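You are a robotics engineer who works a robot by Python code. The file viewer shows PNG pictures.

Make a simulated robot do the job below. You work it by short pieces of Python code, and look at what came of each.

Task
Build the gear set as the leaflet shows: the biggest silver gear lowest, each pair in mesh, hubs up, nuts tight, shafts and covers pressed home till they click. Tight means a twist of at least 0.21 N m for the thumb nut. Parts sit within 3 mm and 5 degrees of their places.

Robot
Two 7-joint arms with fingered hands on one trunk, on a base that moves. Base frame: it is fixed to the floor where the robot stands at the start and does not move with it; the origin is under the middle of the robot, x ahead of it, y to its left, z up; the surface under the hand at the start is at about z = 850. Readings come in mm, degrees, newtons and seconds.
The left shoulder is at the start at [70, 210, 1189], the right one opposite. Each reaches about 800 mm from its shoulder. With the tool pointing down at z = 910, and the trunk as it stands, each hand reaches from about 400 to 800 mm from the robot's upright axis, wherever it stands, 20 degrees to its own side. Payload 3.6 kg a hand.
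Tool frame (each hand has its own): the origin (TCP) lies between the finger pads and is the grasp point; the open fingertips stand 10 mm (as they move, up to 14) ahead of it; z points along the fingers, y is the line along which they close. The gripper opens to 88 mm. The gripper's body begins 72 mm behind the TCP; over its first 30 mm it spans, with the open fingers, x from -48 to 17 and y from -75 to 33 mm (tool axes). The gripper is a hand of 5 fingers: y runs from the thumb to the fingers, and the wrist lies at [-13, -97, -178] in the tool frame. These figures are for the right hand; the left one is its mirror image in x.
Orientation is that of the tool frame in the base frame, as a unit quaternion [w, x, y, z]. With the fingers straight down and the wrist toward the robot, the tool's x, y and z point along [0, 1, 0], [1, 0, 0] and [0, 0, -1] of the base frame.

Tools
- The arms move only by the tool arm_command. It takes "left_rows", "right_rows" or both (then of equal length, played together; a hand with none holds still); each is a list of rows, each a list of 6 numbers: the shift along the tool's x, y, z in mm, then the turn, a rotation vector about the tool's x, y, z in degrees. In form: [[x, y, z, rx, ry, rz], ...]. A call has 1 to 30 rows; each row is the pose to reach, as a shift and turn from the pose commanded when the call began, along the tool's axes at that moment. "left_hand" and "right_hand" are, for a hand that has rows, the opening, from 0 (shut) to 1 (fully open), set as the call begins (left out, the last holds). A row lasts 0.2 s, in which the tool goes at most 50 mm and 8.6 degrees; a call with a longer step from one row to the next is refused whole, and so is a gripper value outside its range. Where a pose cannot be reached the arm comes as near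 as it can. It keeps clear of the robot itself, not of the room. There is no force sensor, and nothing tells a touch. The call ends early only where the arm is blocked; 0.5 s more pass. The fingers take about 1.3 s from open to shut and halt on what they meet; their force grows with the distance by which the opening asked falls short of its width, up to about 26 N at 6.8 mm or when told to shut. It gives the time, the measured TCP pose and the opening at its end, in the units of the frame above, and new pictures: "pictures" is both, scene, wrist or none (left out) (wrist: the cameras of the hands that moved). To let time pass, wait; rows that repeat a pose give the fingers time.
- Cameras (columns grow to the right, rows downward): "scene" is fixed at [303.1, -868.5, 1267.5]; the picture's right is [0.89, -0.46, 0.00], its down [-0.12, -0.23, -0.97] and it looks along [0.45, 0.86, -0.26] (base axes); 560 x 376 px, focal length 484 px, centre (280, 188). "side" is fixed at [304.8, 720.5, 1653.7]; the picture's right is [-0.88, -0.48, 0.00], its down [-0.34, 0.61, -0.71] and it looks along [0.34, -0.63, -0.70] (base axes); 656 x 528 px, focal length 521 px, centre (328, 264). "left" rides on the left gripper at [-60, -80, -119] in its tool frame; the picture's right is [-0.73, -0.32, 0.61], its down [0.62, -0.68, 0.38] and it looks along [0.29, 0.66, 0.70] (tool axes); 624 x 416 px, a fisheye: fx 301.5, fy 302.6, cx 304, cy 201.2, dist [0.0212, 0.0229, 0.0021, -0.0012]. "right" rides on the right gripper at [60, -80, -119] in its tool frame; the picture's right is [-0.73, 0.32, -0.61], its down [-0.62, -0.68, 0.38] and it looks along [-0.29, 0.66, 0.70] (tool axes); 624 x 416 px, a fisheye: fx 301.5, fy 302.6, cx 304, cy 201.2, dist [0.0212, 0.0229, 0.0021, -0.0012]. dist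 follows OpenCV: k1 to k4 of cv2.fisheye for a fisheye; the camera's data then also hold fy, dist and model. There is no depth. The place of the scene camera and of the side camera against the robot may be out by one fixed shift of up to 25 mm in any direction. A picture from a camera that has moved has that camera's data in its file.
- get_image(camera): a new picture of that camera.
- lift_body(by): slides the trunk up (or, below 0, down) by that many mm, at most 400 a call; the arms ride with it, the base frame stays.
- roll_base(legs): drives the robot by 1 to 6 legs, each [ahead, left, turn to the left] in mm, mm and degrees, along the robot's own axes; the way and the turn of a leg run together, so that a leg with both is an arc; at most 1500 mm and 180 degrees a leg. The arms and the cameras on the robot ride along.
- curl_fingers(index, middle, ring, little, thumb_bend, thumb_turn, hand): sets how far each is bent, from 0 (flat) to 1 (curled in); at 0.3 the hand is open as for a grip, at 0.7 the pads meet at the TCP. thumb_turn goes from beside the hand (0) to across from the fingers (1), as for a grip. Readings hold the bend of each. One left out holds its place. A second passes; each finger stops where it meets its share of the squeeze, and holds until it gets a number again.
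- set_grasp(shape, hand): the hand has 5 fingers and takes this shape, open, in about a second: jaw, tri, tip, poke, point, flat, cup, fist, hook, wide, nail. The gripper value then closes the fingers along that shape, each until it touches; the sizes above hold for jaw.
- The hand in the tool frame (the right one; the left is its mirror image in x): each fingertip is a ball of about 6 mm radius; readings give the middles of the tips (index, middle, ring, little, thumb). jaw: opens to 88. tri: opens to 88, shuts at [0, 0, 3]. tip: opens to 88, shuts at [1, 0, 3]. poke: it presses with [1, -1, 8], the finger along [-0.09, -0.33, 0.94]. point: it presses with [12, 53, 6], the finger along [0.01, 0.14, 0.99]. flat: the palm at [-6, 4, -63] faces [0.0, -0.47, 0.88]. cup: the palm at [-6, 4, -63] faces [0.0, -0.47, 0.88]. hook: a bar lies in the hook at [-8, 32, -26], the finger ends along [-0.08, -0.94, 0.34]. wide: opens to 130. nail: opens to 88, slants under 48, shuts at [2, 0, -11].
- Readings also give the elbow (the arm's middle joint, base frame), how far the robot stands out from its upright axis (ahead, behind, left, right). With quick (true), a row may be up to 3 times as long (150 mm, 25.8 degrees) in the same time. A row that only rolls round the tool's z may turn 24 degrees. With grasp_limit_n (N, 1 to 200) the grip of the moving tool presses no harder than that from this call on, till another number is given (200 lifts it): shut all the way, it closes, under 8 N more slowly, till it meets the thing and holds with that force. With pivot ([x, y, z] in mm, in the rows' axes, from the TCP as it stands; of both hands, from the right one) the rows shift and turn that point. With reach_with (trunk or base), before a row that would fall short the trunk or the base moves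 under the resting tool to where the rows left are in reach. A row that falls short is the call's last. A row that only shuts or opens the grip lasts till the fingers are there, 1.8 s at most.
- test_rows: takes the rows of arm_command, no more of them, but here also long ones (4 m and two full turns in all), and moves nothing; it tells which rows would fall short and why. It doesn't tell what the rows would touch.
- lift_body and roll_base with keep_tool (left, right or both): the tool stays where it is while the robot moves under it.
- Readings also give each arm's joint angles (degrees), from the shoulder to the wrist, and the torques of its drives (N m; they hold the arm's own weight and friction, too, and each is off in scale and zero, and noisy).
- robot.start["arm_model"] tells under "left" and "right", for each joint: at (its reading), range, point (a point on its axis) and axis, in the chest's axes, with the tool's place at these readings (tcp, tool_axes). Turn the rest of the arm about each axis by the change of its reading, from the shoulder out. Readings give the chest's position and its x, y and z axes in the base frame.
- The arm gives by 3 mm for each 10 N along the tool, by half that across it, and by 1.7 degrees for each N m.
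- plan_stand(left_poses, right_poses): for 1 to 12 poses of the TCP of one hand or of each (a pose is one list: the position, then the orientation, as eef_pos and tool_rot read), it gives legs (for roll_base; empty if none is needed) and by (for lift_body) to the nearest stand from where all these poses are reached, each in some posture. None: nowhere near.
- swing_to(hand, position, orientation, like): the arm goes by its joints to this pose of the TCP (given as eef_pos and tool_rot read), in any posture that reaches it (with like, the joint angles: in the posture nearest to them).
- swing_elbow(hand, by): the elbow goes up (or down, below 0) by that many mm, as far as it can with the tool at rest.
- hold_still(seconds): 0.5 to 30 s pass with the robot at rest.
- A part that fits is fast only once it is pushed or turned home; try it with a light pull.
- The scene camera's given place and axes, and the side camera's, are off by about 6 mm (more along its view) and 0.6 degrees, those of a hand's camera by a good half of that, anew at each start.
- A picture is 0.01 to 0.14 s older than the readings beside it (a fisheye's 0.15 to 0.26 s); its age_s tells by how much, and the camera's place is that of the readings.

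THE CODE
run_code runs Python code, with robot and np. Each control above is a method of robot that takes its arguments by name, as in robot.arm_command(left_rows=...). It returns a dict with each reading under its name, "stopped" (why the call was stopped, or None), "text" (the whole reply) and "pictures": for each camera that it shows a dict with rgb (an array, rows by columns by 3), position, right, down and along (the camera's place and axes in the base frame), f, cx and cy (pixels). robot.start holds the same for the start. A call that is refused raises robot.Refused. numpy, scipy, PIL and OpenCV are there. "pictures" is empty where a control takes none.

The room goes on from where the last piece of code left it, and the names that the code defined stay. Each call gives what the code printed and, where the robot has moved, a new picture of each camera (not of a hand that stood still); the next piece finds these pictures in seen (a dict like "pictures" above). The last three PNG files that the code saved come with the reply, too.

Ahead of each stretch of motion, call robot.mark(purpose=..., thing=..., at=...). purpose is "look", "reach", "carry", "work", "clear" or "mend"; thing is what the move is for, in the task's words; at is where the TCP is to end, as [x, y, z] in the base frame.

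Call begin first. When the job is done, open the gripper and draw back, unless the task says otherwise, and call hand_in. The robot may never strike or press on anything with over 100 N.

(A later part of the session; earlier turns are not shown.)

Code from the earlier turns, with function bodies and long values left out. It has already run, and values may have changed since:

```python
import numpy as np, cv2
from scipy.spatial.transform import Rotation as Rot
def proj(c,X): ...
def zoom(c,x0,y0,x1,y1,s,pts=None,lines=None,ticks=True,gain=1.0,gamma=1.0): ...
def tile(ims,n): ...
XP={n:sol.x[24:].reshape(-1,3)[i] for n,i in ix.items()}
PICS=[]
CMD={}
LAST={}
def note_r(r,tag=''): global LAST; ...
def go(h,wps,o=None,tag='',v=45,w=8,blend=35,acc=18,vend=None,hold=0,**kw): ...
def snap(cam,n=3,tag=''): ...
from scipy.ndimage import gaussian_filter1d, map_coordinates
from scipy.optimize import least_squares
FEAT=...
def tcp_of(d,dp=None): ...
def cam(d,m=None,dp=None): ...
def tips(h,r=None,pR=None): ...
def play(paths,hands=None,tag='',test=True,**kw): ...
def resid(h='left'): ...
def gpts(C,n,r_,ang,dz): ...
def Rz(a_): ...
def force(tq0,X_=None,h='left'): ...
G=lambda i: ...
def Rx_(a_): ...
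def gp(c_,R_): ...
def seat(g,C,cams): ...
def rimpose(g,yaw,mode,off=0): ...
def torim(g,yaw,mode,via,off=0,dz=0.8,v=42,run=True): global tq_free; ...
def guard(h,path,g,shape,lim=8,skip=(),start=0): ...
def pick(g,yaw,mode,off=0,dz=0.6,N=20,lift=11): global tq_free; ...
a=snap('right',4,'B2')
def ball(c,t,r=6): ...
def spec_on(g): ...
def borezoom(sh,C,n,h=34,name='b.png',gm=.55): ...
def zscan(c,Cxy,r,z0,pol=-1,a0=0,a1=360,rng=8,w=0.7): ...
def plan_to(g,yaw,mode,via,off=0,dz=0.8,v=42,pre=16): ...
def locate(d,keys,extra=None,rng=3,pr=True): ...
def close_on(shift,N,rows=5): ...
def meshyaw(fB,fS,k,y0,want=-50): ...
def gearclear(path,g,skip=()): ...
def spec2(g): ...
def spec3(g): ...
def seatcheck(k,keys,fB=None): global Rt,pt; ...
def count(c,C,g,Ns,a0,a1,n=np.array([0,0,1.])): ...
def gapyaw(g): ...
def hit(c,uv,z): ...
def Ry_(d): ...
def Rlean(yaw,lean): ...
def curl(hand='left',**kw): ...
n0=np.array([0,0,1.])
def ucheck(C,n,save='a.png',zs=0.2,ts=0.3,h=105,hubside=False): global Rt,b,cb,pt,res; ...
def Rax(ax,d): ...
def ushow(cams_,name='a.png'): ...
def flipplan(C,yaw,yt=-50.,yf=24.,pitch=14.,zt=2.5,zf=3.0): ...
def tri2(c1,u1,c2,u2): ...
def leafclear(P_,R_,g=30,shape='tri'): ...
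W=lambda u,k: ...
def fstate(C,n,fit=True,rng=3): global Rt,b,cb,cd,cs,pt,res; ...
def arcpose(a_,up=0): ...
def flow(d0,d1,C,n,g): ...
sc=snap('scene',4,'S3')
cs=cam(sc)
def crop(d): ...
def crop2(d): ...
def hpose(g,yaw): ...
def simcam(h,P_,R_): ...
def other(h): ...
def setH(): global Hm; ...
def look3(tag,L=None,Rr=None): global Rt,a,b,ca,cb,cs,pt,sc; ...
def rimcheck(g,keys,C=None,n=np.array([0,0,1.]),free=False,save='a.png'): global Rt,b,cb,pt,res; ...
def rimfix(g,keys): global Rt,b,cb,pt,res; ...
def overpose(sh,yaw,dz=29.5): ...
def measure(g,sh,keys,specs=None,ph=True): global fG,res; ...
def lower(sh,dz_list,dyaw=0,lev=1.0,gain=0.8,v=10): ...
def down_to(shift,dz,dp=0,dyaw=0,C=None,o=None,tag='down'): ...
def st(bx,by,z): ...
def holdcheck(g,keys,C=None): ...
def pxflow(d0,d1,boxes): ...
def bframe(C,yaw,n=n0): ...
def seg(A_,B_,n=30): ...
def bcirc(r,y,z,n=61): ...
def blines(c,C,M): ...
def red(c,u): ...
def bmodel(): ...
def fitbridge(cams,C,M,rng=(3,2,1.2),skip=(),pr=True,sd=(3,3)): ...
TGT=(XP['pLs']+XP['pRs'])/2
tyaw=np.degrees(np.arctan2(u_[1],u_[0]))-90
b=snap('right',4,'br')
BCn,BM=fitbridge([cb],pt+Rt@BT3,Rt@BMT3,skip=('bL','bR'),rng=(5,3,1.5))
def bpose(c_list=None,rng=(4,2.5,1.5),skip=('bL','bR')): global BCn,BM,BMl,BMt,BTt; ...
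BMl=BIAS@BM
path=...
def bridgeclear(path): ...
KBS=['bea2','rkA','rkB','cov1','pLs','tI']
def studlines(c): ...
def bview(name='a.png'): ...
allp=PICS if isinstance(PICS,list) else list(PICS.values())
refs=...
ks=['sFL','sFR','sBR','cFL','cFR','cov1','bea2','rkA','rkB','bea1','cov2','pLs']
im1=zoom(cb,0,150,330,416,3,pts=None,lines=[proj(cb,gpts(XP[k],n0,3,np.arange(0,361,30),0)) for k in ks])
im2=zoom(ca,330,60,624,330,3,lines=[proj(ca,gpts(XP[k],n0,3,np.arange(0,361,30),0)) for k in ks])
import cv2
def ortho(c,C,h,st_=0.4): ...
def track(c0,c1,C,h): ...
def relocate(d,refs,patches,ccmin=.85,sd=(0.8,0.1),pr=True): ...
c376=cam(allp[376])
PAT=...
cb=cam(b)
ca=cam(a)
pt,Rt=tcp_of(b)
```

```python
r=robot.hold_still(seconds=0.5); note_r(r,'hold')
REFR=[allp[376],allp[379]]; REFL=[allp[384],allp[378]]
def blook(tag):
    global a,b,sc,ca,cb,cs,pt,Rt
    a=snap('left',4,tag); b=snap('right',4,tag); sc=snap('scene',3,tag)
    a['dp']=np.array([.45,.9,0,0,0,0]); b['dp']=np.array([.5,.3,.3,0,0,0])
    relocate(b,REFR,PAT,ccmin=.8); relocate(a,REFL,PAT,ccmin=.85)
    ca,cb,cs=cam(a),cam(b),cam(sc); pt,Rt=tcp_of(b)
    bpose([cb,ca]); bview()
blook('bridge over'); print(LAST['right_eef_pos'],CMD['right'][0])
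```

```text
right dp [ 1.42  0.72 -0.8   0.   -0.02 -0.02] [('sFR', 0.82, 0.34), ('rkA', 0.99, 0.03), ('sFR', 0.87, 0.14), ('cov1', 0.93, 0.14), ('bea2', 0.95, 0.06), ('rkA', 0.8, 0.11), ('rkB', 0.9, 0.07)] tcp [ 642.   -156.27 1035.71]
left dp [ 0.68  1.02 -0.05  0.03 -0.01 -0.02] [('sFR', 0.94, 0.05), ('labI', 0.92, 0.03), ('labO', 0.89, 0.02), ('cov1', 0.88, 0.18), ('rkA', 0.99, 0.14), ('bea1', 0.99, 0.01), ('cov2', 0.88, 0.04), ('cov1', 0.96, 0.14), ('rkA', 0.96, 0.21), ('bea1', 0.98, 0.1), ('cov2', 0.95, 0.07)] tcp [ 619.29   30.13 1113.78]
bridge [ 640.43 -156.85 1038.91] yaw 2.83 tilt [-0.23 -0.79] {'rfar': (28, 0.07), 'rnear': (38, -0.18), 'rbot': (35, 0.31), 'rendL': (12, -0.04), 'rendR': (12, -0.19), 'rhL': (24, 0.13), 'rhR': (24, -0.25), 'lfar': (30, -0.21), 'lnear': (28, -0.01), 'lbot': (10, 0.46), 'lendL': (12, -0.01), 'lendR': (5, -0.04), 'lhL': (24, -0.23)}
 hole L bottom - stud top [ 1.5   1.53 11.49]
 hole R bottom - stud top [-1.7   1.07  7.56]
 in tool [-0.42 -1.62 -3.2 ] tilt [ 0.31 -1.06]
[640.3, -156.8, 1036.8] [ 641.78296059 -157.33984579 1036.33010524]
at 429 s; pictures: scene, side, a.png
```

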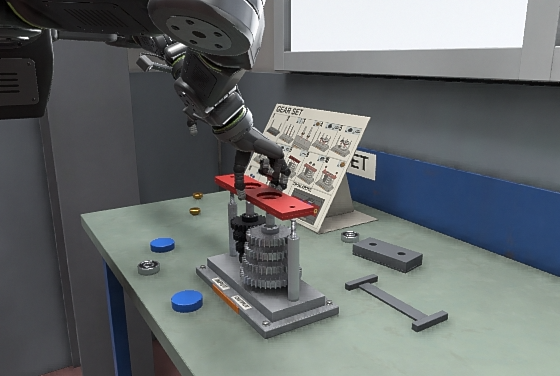

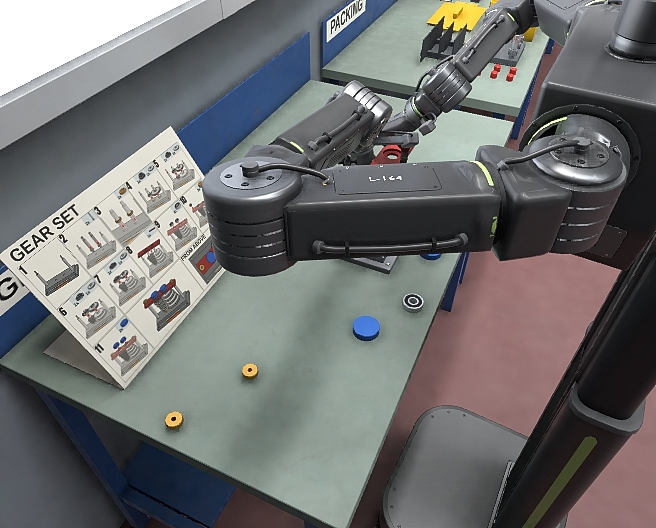

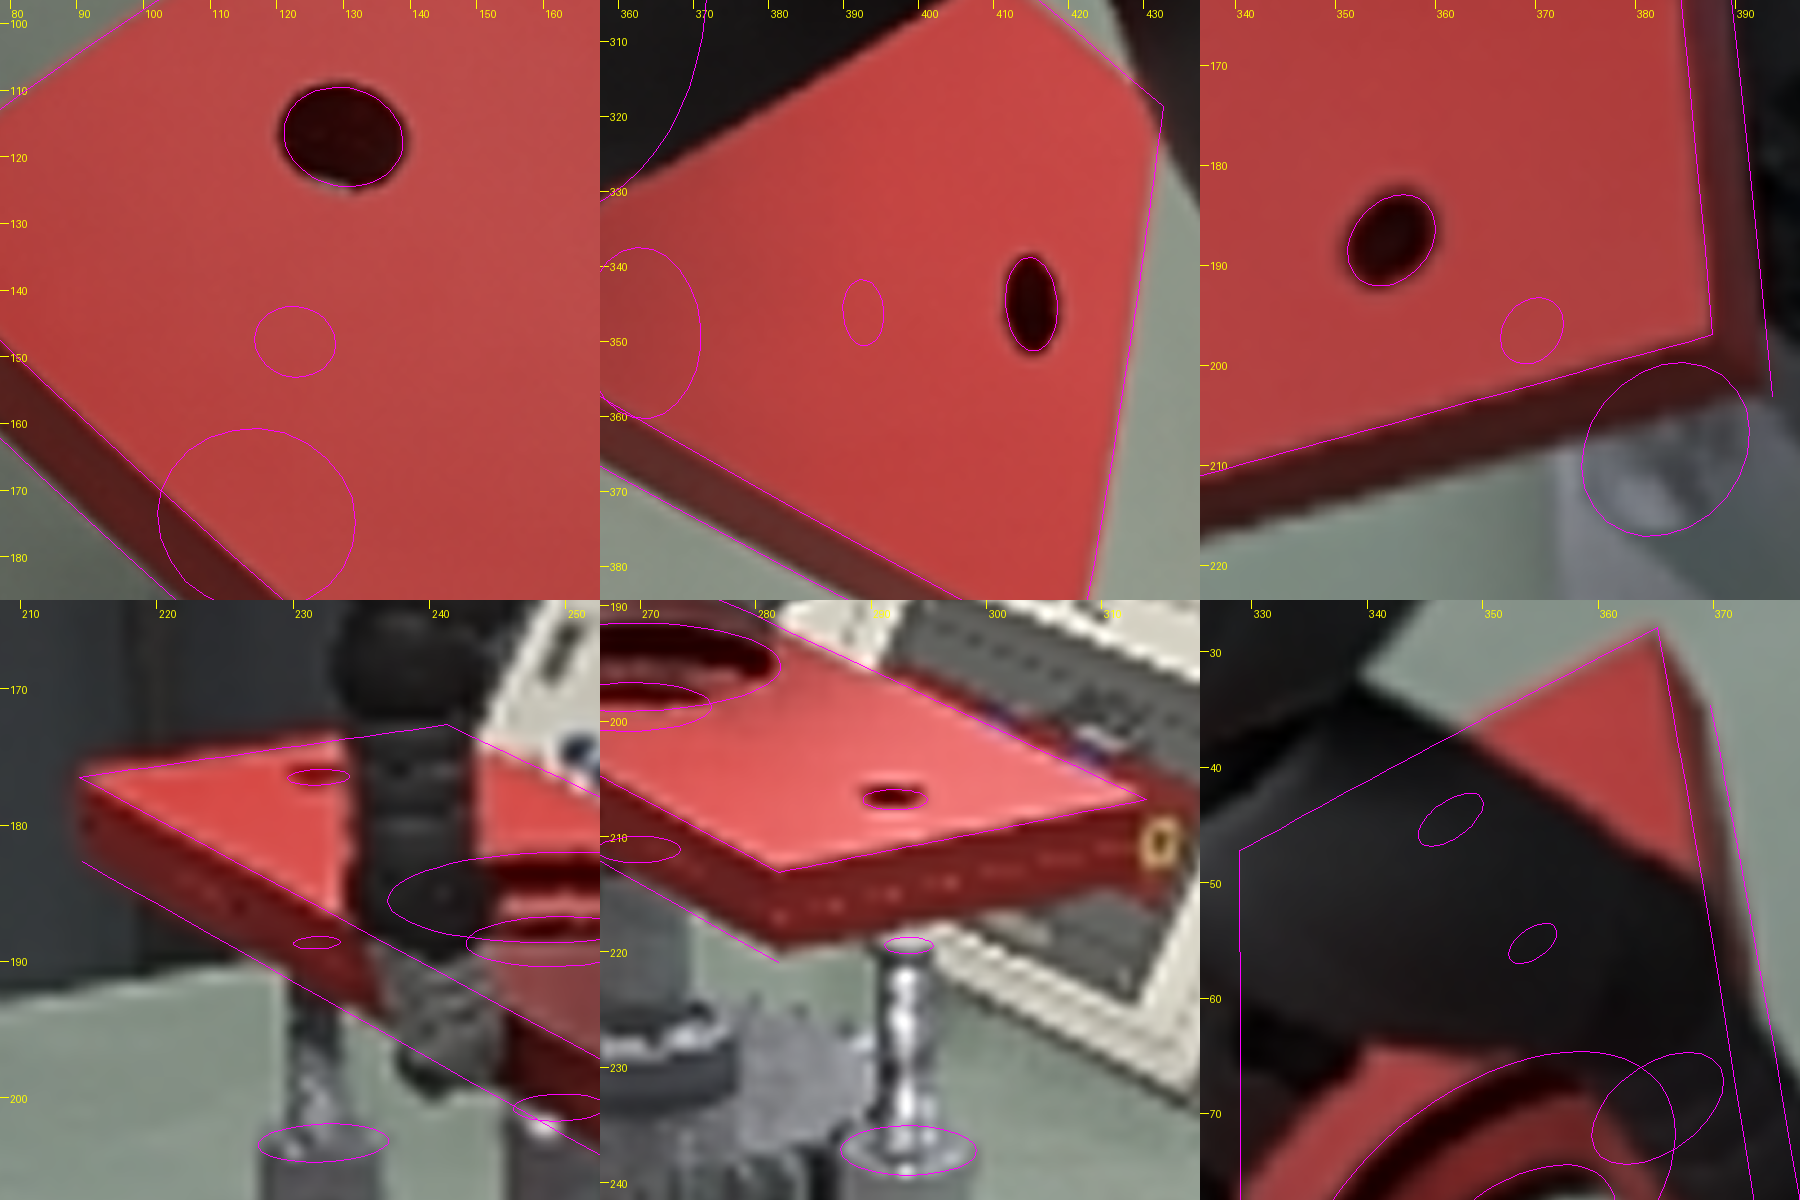

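```python
r=robot.hold_still(seconds=0.6); note_r(r,'hold')
blook('bridge over'); print(LAST['right_eef_pos'],LAST['right_finger_gap'],LAST['right_fingertips'])
T=tips('right',pR=(pt,Rt)); print(((T-BCn)@BM).round(1)[[0,1,4]])
```

```text
right dp [ 1.22  0.59 -0.55 -0.01 -0.03 -0.02] [('sFR', 0.81, 0.22), ('bea2', 0.9, 0.02), ('rkA', 0.96, 0.06), ('rkB', 0.92, 0.15), ('cov1', 0.94, 0.4), ('bea2', 0.85, 0.13), ('rkA', 0.94, 0.18), ('rkB', 0.98, 0.12)] tcp [ 641.96 -156.35 1035.97]
left dp [ 0.53  0.87 -0.05  0.05 -0.01 -0.03] [('labO', 0.89, 0.08), ('cov1', 0.86, 0.21), ('rkA', 1.0, 0.17), ('bea1', 0.99, 0.03), ('cov2', 0.97, 0.01), ('labO', 0.86, 0.27), ('cov1', 0.87, 0.08), ('rkA', 0.92, 0.18), ('bea1', 0.99, 0.11)] tcp [ 619.2    29.98 1113.78]
bridge [ 640.39 -156.88 1039.14] yaw 2.8 tilt [-0.24 -0.73] {'rfar': (28, 0.12), 'rnear': (37, -0.04), 'rbot': (34, 0.32), 'rendL': (12, -0.13), 'rendR': (12, -0.15), 'rhL': (24, 0.13), 'rhR': (24, -0.24), 'lfar': (28, -0.03), 'lnear': (28, -0.02), 'lbot': (9, 0.49), 'lendL': (12, -0.02), 'lendR': (5, 0.21), 'lhL': (24, -0.37)}
 hole L bottom - stud top [ 1.51  1.49 11.61]
 hole R bottom - stud top [-1.78  1.02  7.89]
 in tool [-0.37 -1.61 -3.17] tilt [ 0.3 -1. ]
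[640.4, -156.8, 1036.8] 46.0 [[6.8, 31.0, 2.9], [-7.0, 31.0, 3.1], [-20.8, -4.3, -55.1], [-31.3, -5.5, -58.9], [0.2, -31.7, 3.1]]
[[ 32.4   7.7  -6.3]
 [ 32.7  -6.   -6.6]
 [-30.1   0.1  -6. ]]
at 430 s; pictures: scene, side, a.png
```

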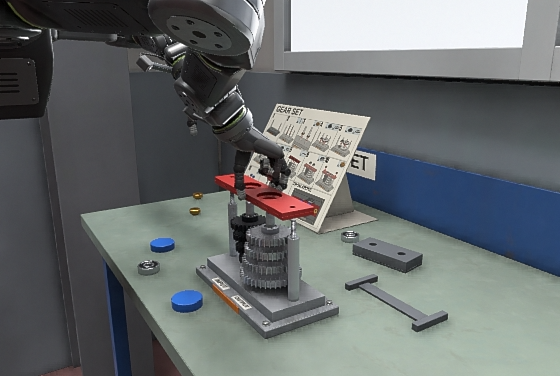

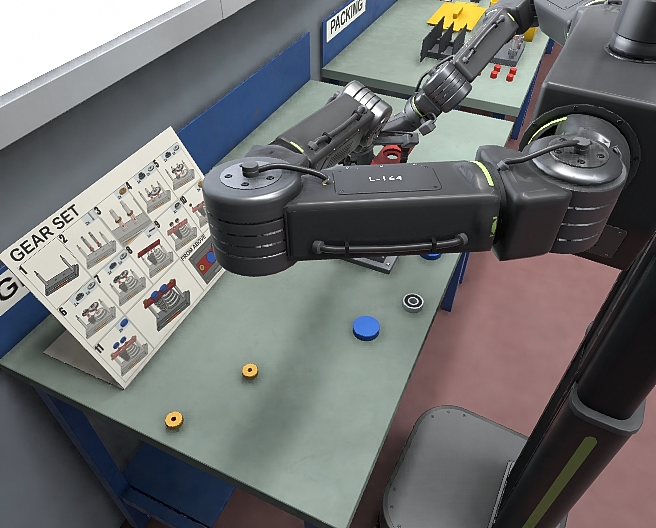

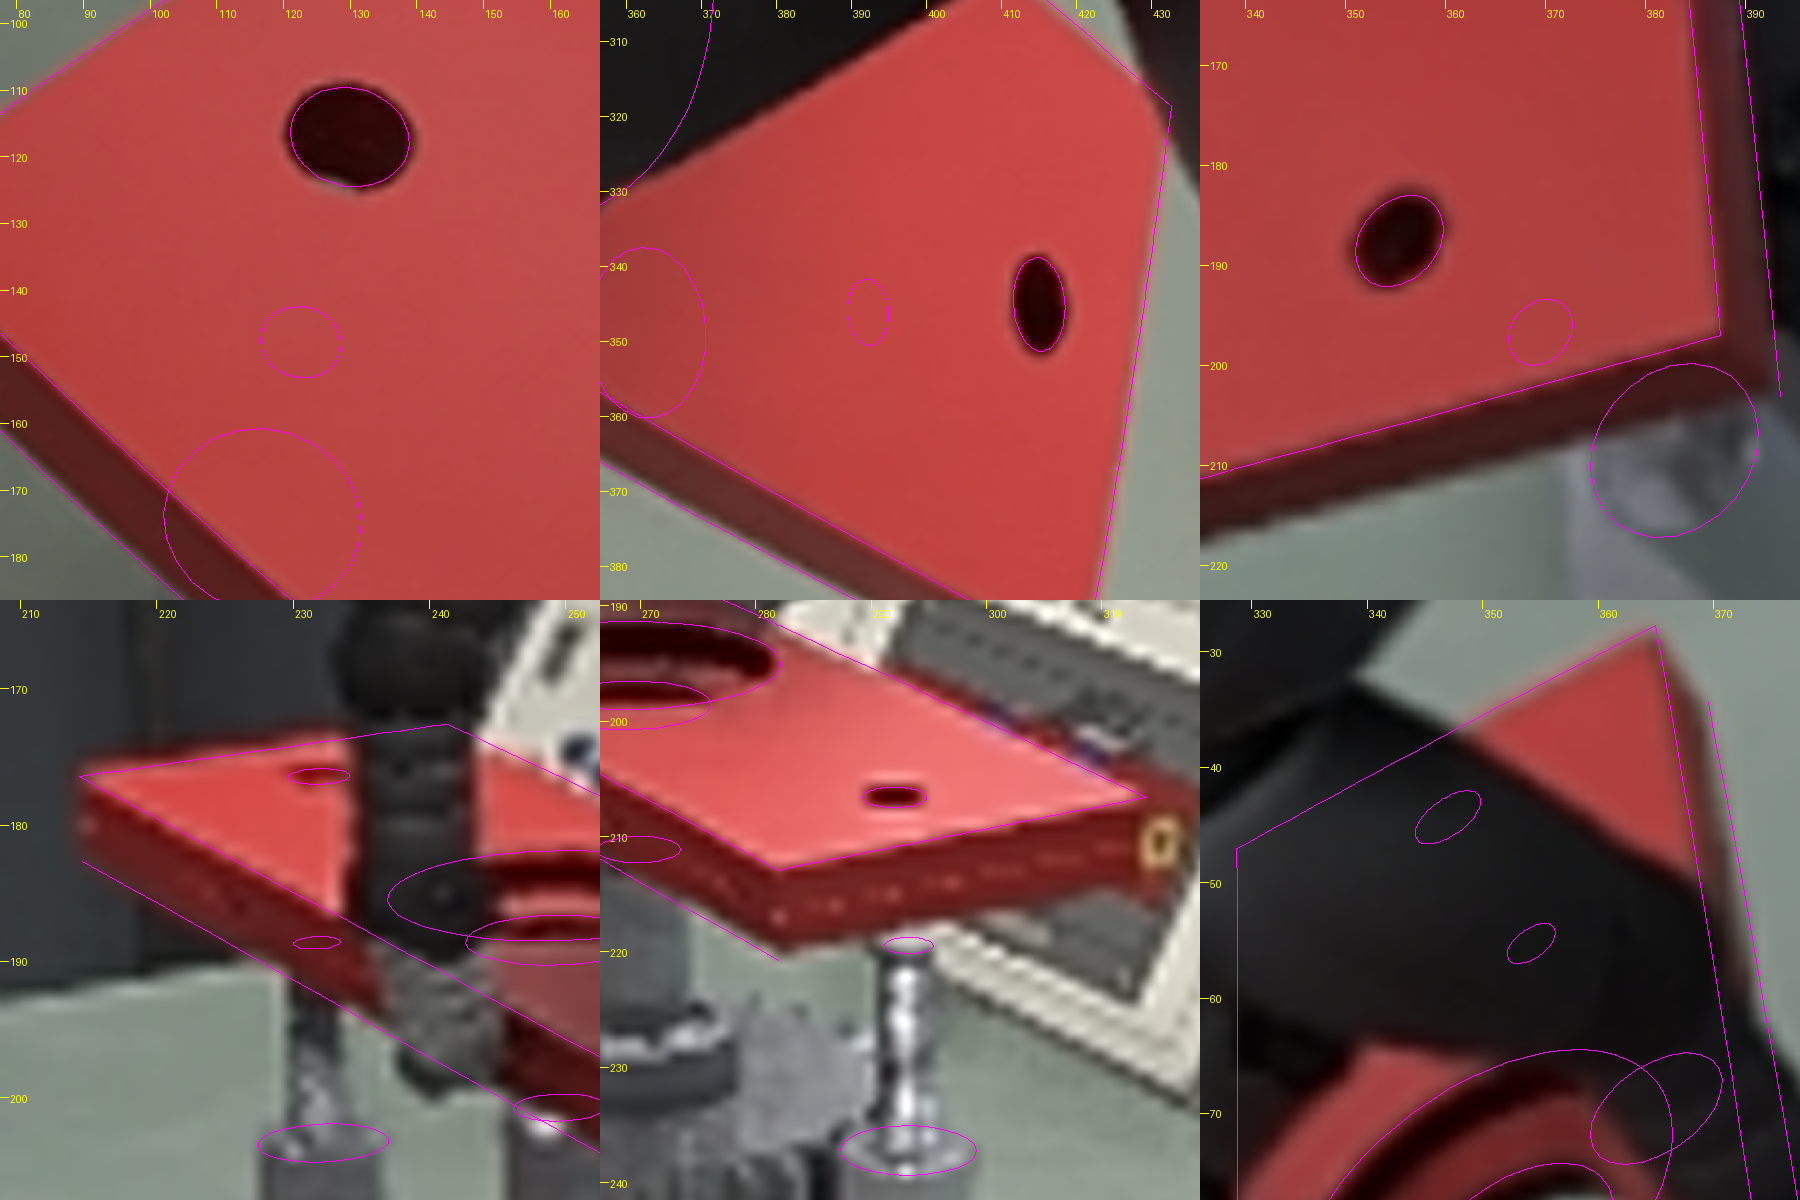

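```python
def bmove(hz,gain=0.9,rgain=0.9,via=None,v=6,hold=2):
    """bring the bridge's underside to hz over the stud tops, centred and level"""
    p0,R0=CMD['right']
    dR=Rot.from_rotvec(rgain*Rot.from_matrix(Rz(tyaw)@BMl.T).as_rotvec()).as_matrix()
    Cb=BCn-12*BMl[:,2]; lever=Cb-pt
    sh=np.r_[(TGT[:2]-Cb[:2])*gain,0]
    def P_(h): return p0+lever+sh+[0,0,1017.4+h-Cb[2]]-dR@lever
    wps=([(P_(via),dR@R0)] if via is not None else [])+[(P_(hz),dR@R0)]
    return go('right',wps,None,'bridge',v=v,acc=3,blend=2,hold=hold)
bmove(2.5,via=6,hold=3)
blook('bridge near'); print(resid('right'))
```

```text
right t=431.3 pos [ 639.9 -158.7 1028.1] ypr [ 4.46 -0.01  0.16] gap 46.0 | meas-cmd [-2.  -0.4 -1. ] rot [ 0.1   0.13 -0.3 ]
   q [88.6, 61.3, -117.4, 136.1, 28.5, -65.3, 89.3] tq [9.83, -0.03, 5.96, 2.04, -0.77, 0.08, 0.09] stopped None
   meas-true [-69.9  25.4  45.2]
right dp [ 0.91  0.24  0.38  0.01 -0.04  0.05] [('bea2', 0.92, 0.05), ('rkA', 0.89, 0.08), ('rkB', 0.92, 0.05), ('sFL', 0.83, 0.17), ('sFR', 0.91, 0.15), ('cov1', 0.95, 0.06), ('bea2', 0.9, 0.1), ('rkA', 0.92, 0.05), ('rkB', 0.94, 0.05)] tcp [ 641.78 -158.73 1028.33]
left dp [ 0.47  0.8   0.02  0.06 -0.01 -0.02] [('labI', 0.88, 0.08), ('labO', 0.93, 0.16), ('cov1', 0.94, 0.07), ('rkA', 0.95, 0.16), ('bea1', 1.0, 0.02), ('cov2', 1.0, 0.02), ('sFR', 0.98, 0.19), ('rkA', 0.93, 0.19), ('bea1', 0.98, 0.09)] tcp [ 619.14   29.91 1113.85]
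bridge [ 640.19 -160.12 1031.64] yaw 5.41 tilt [-0.14 -0.35] {'rfar': (27, 0.23), 'rnear': (36, -0.23), 'rbot': (34, 0.44), 'rendL': (12, 0.01), 'rendR': (12, -0.01), 'rhL': (24, 0.02), 'rhR': (24, -0.4), 'lfar': (27, -0.29), 'lnear': (29, 0.01), 'lbot': (3, 0.71), 'lendL': (12, 0.16), 'lendR': (5, -0.43), 'lhL': (24, -0.19)}
 hole L bottom - stud top [-3.48 -2.16  3.46]
 hole R bottom - stud top [ 2.77 -1.96  1.04]
 in tool [-1.24 -1.7  -3.32] tilt [ 0.4  -0.63]
[-1.96347431 -0.38892316 -0.9888568 ]
at 431 s; pictures: scene, right, side, a.png
```

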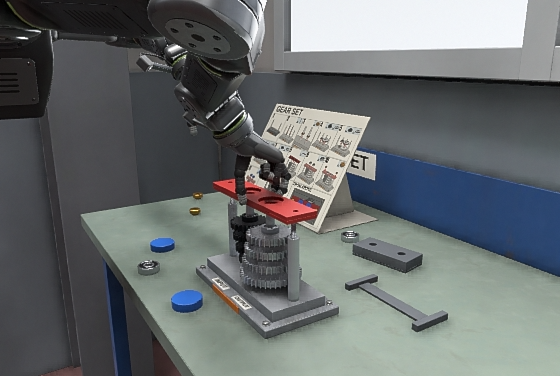

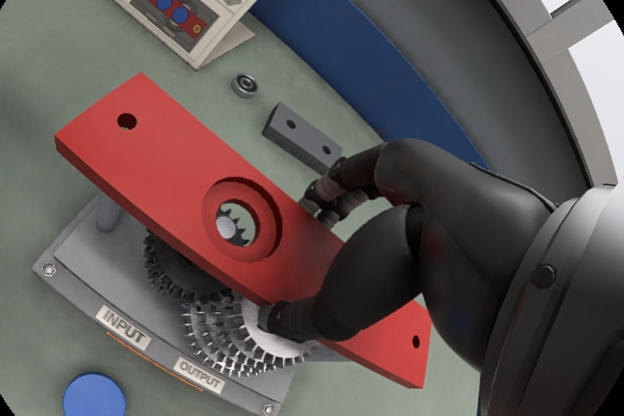

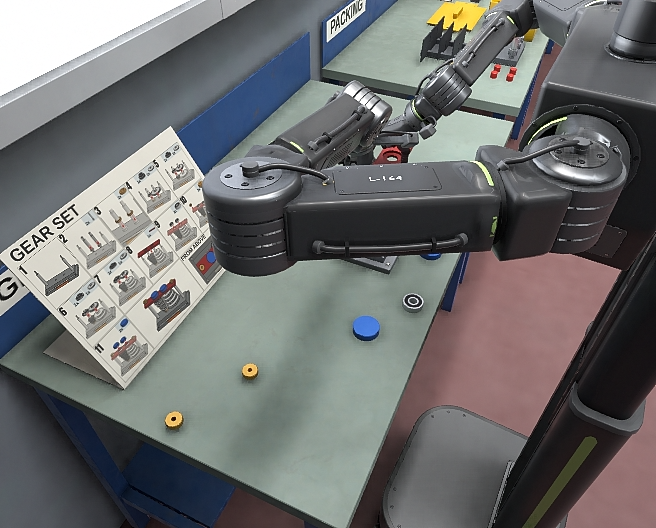

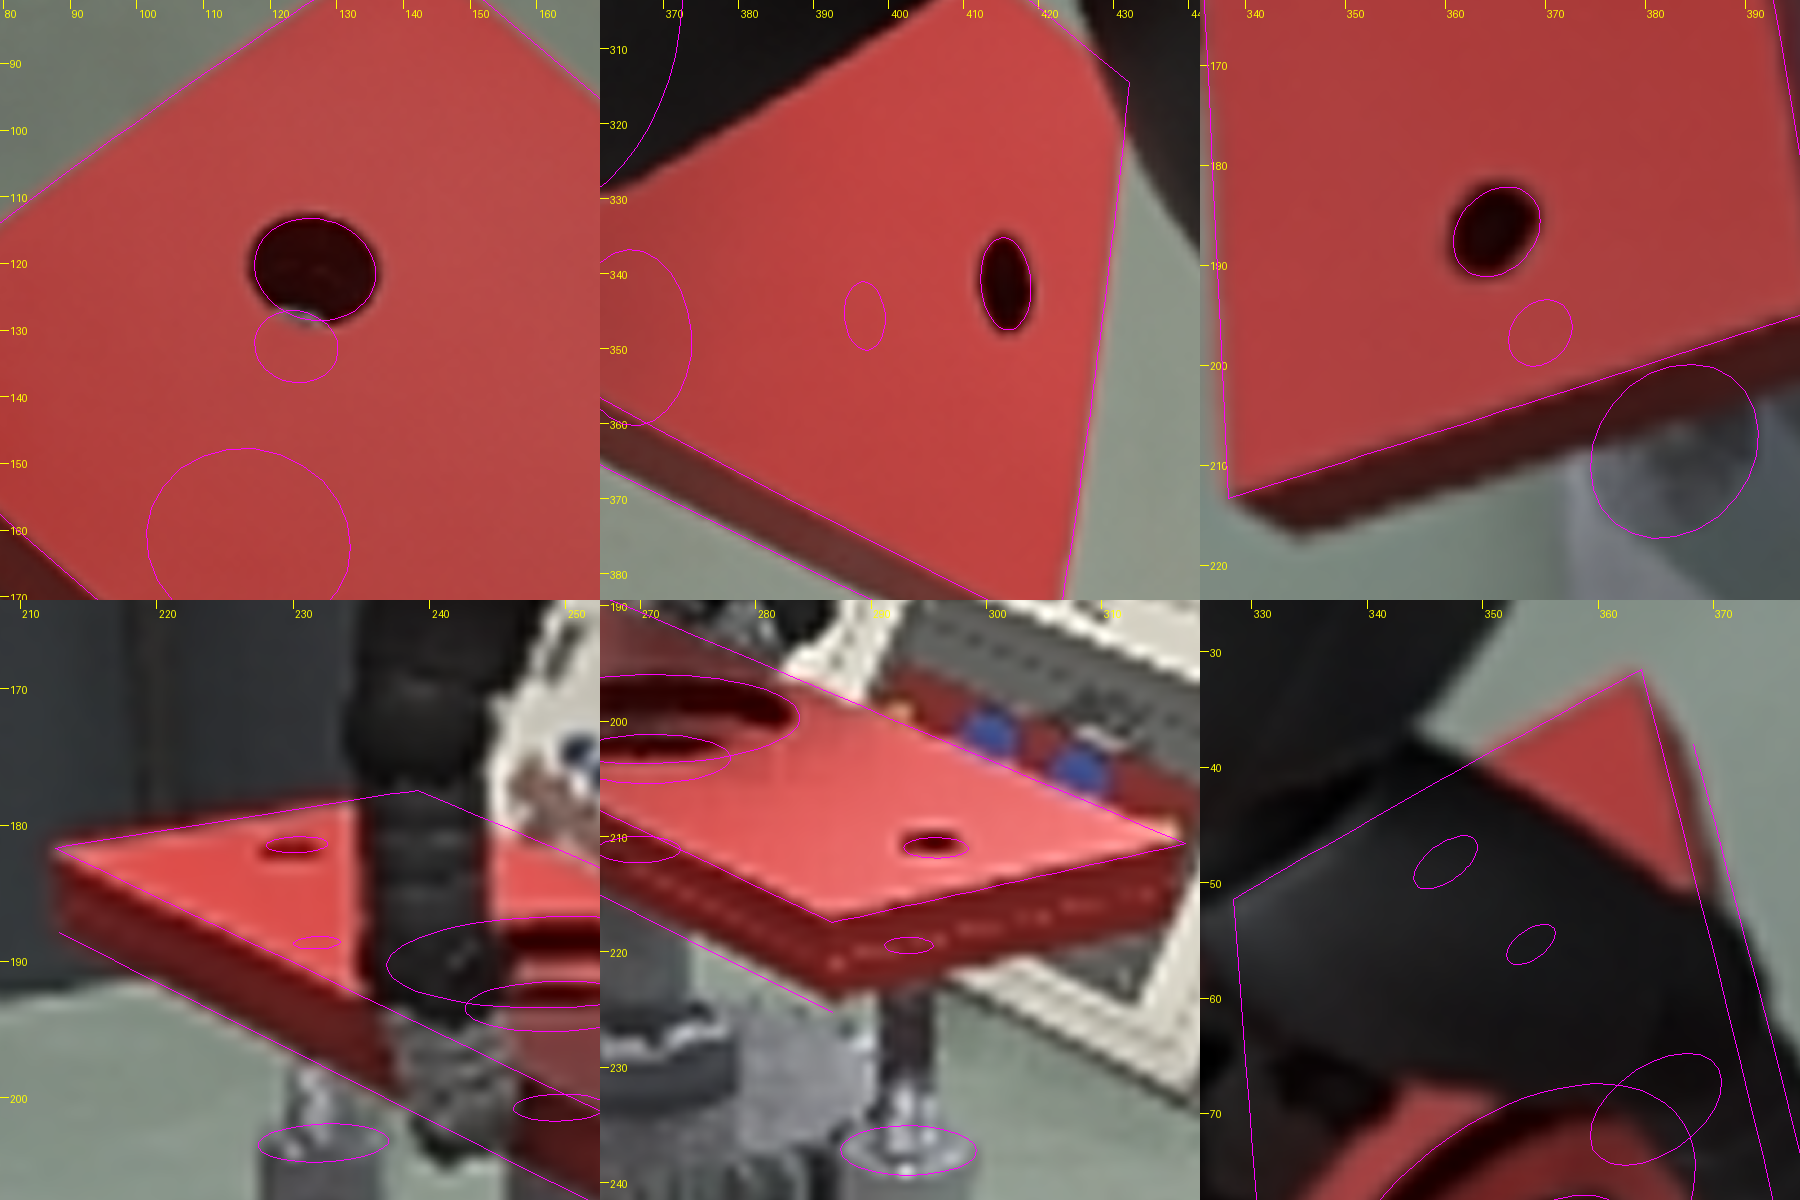

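```python
def bslow(hz,gain=(0.8,0.7),rgain=0.9,tgain=0.9,n=7,hold=2,tag='bridge'):
    p0,R0=CMD['right']
    rv=Rot.from_matrix(Rz(tyaw)@BMl.T).as_rotvec()*[tgain,tgain,rgain]
    Cb=BCn-12*BMl[:,2]; lever=Cb-pt
    sh=np.r_[(TGT[:2]-Cb[:2])*gain,1017.4+hz-Cb[2]]; path=[]
    for s in (1-np.cos(np.pi*np.arange(1,n+1)/n))/2:
        dR=Rot.from_rotvec(rv*s).as_matrix(); path.append((p0+lever+sh*s-dR@lever,dR@R0))
    print('shift',sh.round(2),'turn',np.degrees(rv).round(2))
    return play({'right':path+[path[-1]]*hold},None,tag)
bslow(2.2)
blook('bridge near'); print(resid('right'))
```

```text
shift [ 0.29  1.44 -0.04] turn [-0.57 -0.35 -1.52]
right t=433.2 pos [ 642.7 -157.5 1028.6] ypr [ 3.49  0.17 -0.16] gap 46.8 | meas-cmd [ 0.6 -0.7 -0.4] rot [0.36 0.31 0.25]
   q [88.2, 60.2, -116.9, 136.1, 28.2, -67.3, 90.7] tq [10.26, 0.79, 5.87, 1.64, -0.73, 0.06, 0.04] stopped None
   meas-true [-68.2  25.5  45.8]
right dp [ 0.09  0.28 -0.55  0.03 -0.03 -0.04] [('sFL', 0.86, 0.08), ('bea2', 0.92, 0.07), ('rkA', 0.86, 0.11), ('rkB', 0.91, 0.06), ('sFR', 0.92, 0.16), ('bea2', 0.93, 0.06), ('rkA', 0.98, 0.02), ('rkB', 0.98, 0.0)] tcp [ 643.17 -157.15 1028.6 ]
left dp [ 0.55  0.85 -0.01  0.06 -0.01 -0.03] [('sFR', 0.92, 0.07), ('labI', 0.91, 0.02), ('cov1', 0.9, 0.13), ('rkA', 0.92, 0.17), ('bea1', 0.99, 0.01), ('cov2', 0.89, 0.05), ('sFR', 0.98, 0.17), ('rkA', 0.91, 0.18), ('bea1', 0.99, 0.1), ('cov2', 0.92, 0.06)] tcp [ 619.21   29.96 1113.82]
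bridge [ 641.79 -157.7  1031.54] yaw 3.09 tilt [-0.62  0.54] {'rfar': (29, 0.17), 'rnear': (37, -0.23), 'rbot': (37, 0.27), 'rendL': (12, -0.0), 'rendR': (12, -0.04), 'rhL': (24, 0.02), 'rhR': (24, -0.24), 'lfar': (29, -0.19), 'lnear': (29, -0.19), 'lbot': (5, 0.24), 'lendL': (12, 0.03), 'lendR': (6, -0.04), 'lhL': (24, -0.25), 'lhR': (1, 1.56)}
 hole L bottom - stud top [2.47 0.38 1.65]
 hole R bottom - stud top [ 0.22 -0.04  2.65]
 in tool [-0.48 -1.4  -2.95] tilt [-0.08  0.27]
[ 0.56434306 -0.66919152 -0.44739136]
at 433 s; pictures: scene, side, a.png
```

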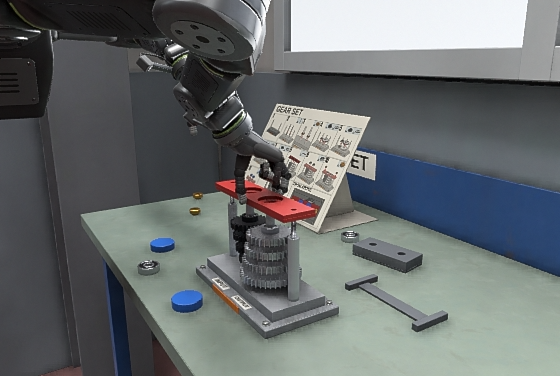

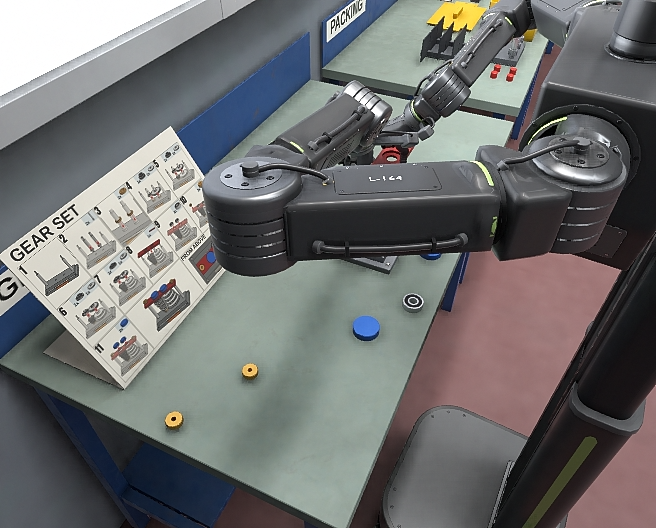

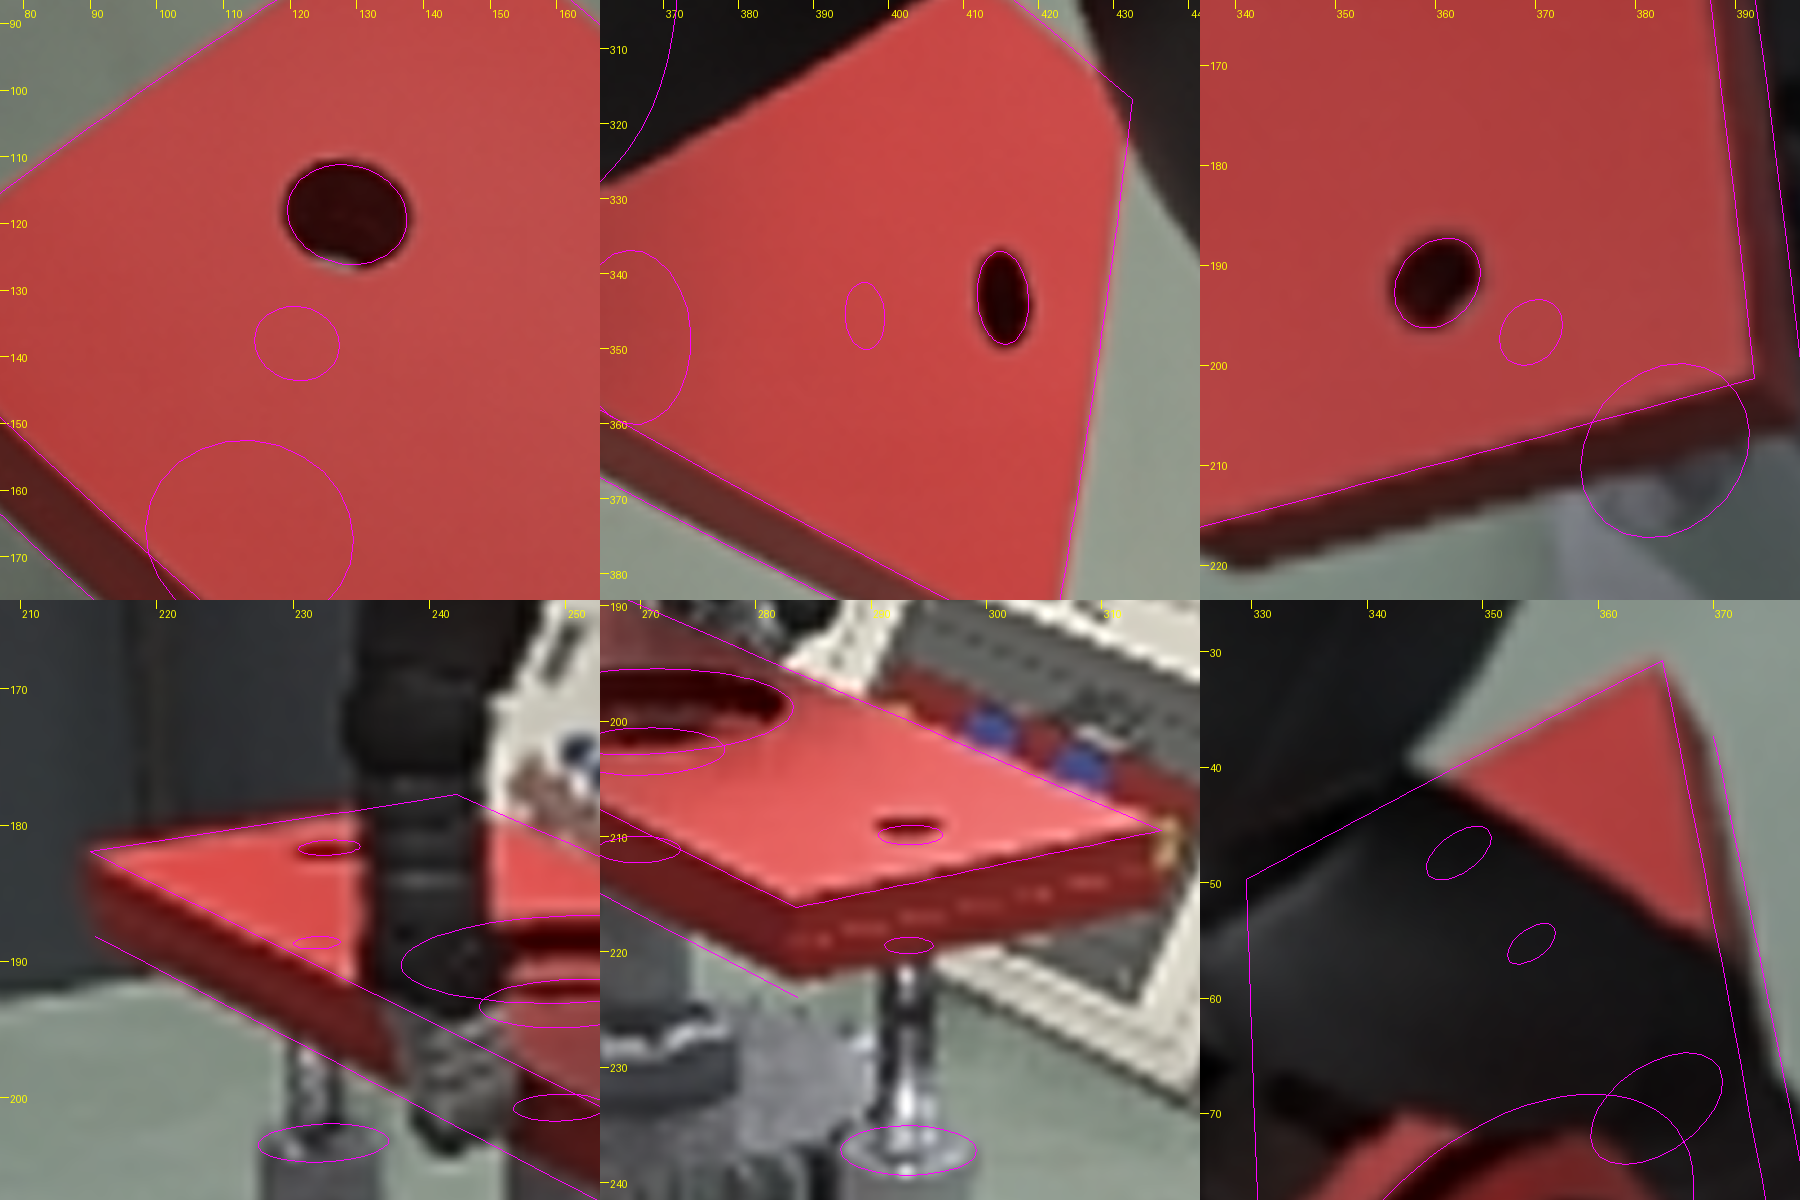

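```python
def about(p,R,c,rv,sh=(0,0,0)):
    dR=Rot.from_rotvec(np.radians(rv)).as_matrix(); return c+dR@(p-c)+np.array(sh),dR@R
p0,R0=CMD['right']; off=p0-pt
cL=XP['pLt']+off; cR=XP['pRt']+off
path=[about(p0,R0,cL,[1.4*s,0,0],[-0.2*s,0,-0.3*s]) for s in(.15,.45,.8,1)]
p1,R1=path[-1]
path+=[about(p1,R1,cR,[0,0,0.55*s]) for s in(.3,.7,1,1,1)]
print([np.round(p[0]-p0,2).tolist() for p in path])
play({'right':path},None,'dip')
blook('bridge dip'); print(resid('right'))
```

```text
[[-0.03, -0.04, -0.43], [-0.09, -0.12, -1.28], [-0.16, -0.2, -2.27], [-0.2, -0.24, -2.84], [-0.5, -0.26, -2.84], [-0.91, -0.27, -2.84], [-1.21, -0.29, -2.84], [-1.21, -0.29, -2.84], [-1.21, -0.29, -2.84]]
right t=435.3 pos [ 640.8 -157.9 1026.1] ypr [3.81 0.38 0.9 ] gap 46.8 | meas-cmd [-0.1 -0.8 -0.1] rot [0.01 0.09 0.03]
   q [87.4, 61.3, -117.0, 136.3, 27.0, -65.7, 90.8] tq [9.58, 0.38, 5.92, 1.75, -0.66, 0.12, 0.1] stopped None
   meas-true [-68.9  24.7  46.1]
right dp [ 0.63 -0.38  0.53  0.   -0.05  0.09] [('labO', 0.81, 0.62), ('bea2', 0.82, 0.12), ('rkA', 0.91, 0.05), ('sFL', 0.91, 0.05), ('sFR', 0.86, 0.27), ('bea2', 0.84, 0.08), ('rkA', 0.94, 0.1), ('rkB', 0.98, 0.06)] tcp [ 641.47 -158.   1026.89]
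left dp [ 0.42  0.81 -0.11  0.06 -0.02 -0.03] [('cov1', 0.98, 0.06), ('rkA', 0.97, 0.2), ('bea1', 0.99, 0.04), ('cov2', 0.93, 0.03), ('labO', 0.98, 0.09), ('cov1', 0.92, 0.09), ('rkA', 0.99, 0.14), ('bea1', 0.99, 0.06), ('cov2', 0.85, 0.07)] tcp [ 619.08   29.92 1113.72]
bridge [ 640.03 -158.56 1029.76] yaw 3.77 tilt [-0.91  0.02] {'rfar': (29, -0.0), 'rnear': (38, -0.01), 'rbot': (33, 0.5), 'rendL': (12, -0.01), 'rendR': (11, 0.01), 'rhL': (24, 0.04), 'rhR': (24, -0.23), 'lfar': (29, 0.43), 'lnear': (30, -0.49), 'lbot': (3, -0.04), 'lendL': (12, -0.13), 'lendR': (5, 0.22), 'lhL': (24, -0.29)}
 hole L bottom - stud top [-0.47 -0.43  0.79]
 hole R bottom - stud top [-0.23 -0.72 -0.05]
 in tool [-0.42 -1.44 -2.89] tilt [-0.37 -0.26]
[-0.12635884 -0.78063052 -0.1067395 ]
at 435 s; pictures: scene, side, a.png
```

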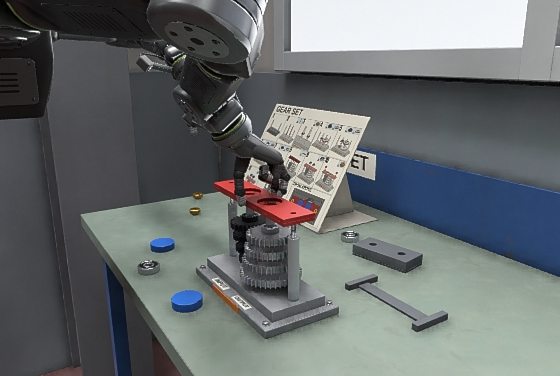

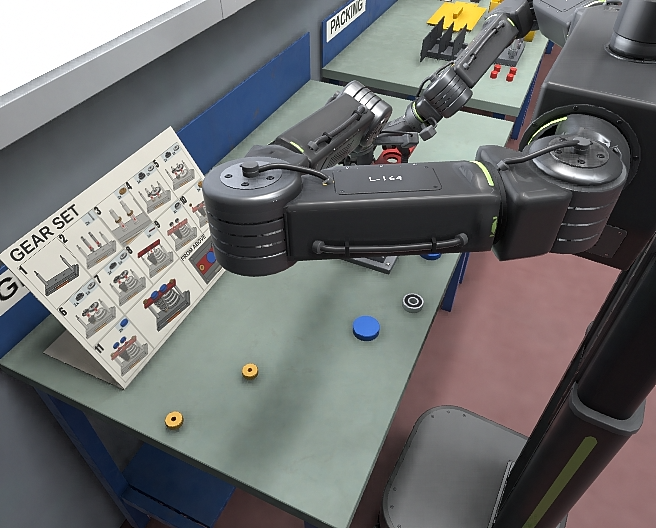

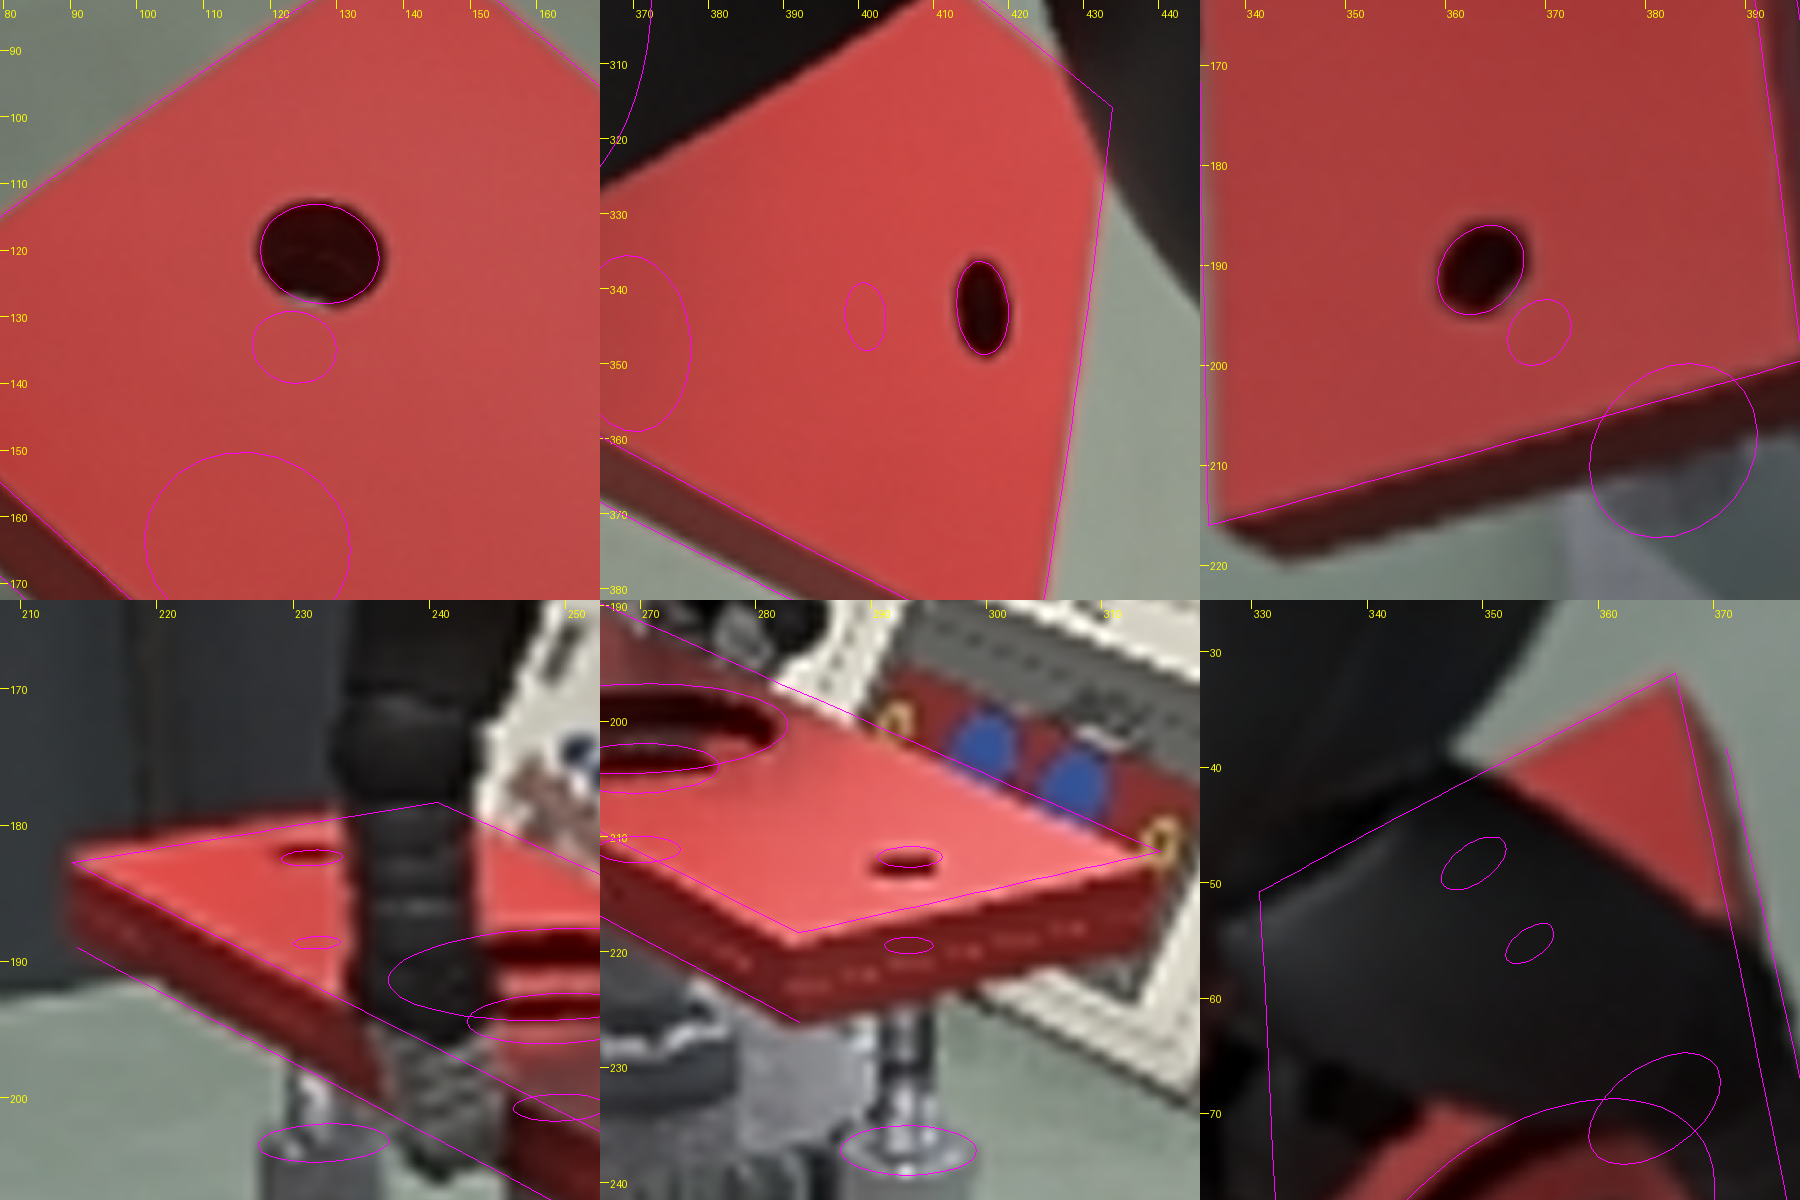

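```python
p0,R0=CMD['right']; tq0=np.array(LAST['right_joint torques'])
path=[about(p0,R0,p0,[-0.3*min(1,s/3),0,0],[0.2*min(1,s),0.5*min(1,s),-s]) for s in(0.4,1.2,2.4,4,5.5,6.5,6.5,6.5)]
play({'right':path},None,'enter')
blook('bridge in'); print(resid('right'),force(tq0,h='right'))
```

```text
right t=436.9 pos [ 640.  -157.6 1018.8] ypr [3.72 0.38 0.9 ] gap 46.6 | meas-cmd [-1.1 -1.  -0.9] rot [ 0.31  0.09 -0.06]
   q [86.2, 60.6, -117.1, 135.5, 25.7, -65.5, 91.5] tq [9.89, 0.43, 5.78, 2.22, -0.72, 0.18, 0.07] stopped None
   meas-true [-70.1  24.7  45.3]
right dp [ 1.55  1.26  1.61  0.06  0.23 -0.09] [('sFR', 0.92, 0.19), ('labO', 0.83, 0.3), ('bea2', 0.88, 0.05), ('rkA', 0.86, 0.09), ('rkB', 0.93, 0.07), ('postfoot', 0.84, 0.18), ('labO', 0.83, 0.02), ('rkA', 0.88, 0.14), ('rkB', 0.9, 0.06), ('postfoot', 0.84, 0.24)] tcp [ 641.86 -156.19 1020.2 ]
left dp [ 0.54  0.94 -0.09  0.04 -0.02 -0.02] [('sFL', 0.9, 0.05), ('labI', 0.93, 0.05), ('labO', 0.86, 0.05), ('cov1', 0.99, 0.01), ('rkA', 0.92, 0.13), ('bea1', 0.99, 0.02), ('cov2', 0.97, 0.05), ('rkA', 0.96, 0.21), ('bea1', 0.99, 0.06), ('cov2', 0.85, 0.05)] tcp [ 619.21   30.   1113.74]
bridge [ 640.51 -156.88 1022.97] yaw 3.72 tilt [-0.74 -0.08] {'rfar': (27, 0.02), 'rnear': (38, 0.0), 'rbot': (34, 0.32), 'rendL': (12, -0.03), 'rendR': (11, -0.19), 'rhL': (24, 0.06), 'rhR': (24, -0.25), 'lfar': (24, 1.14), 'lnear': (24, -1.24), 'lbot': (3, 1.28), 'lendL': (12, -0.1), 'lendR': (5, 0.28), 'lhL': (22, -0.23)}
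 hole L bottom - stud top [ 0.06  1.27 -5.8 ]
 hole R bottom - stud top [ 0.12  0.98 -7.04]
 in tool [-0.56 -1.39 -2.78] tilt [-0.2  -0.35]
[-1.12635884 -0.98063052 -0.9067395 ] [ 0.6 -0.1 -1.2]
at 437 s; pictures: scene, right, side, a.png
```

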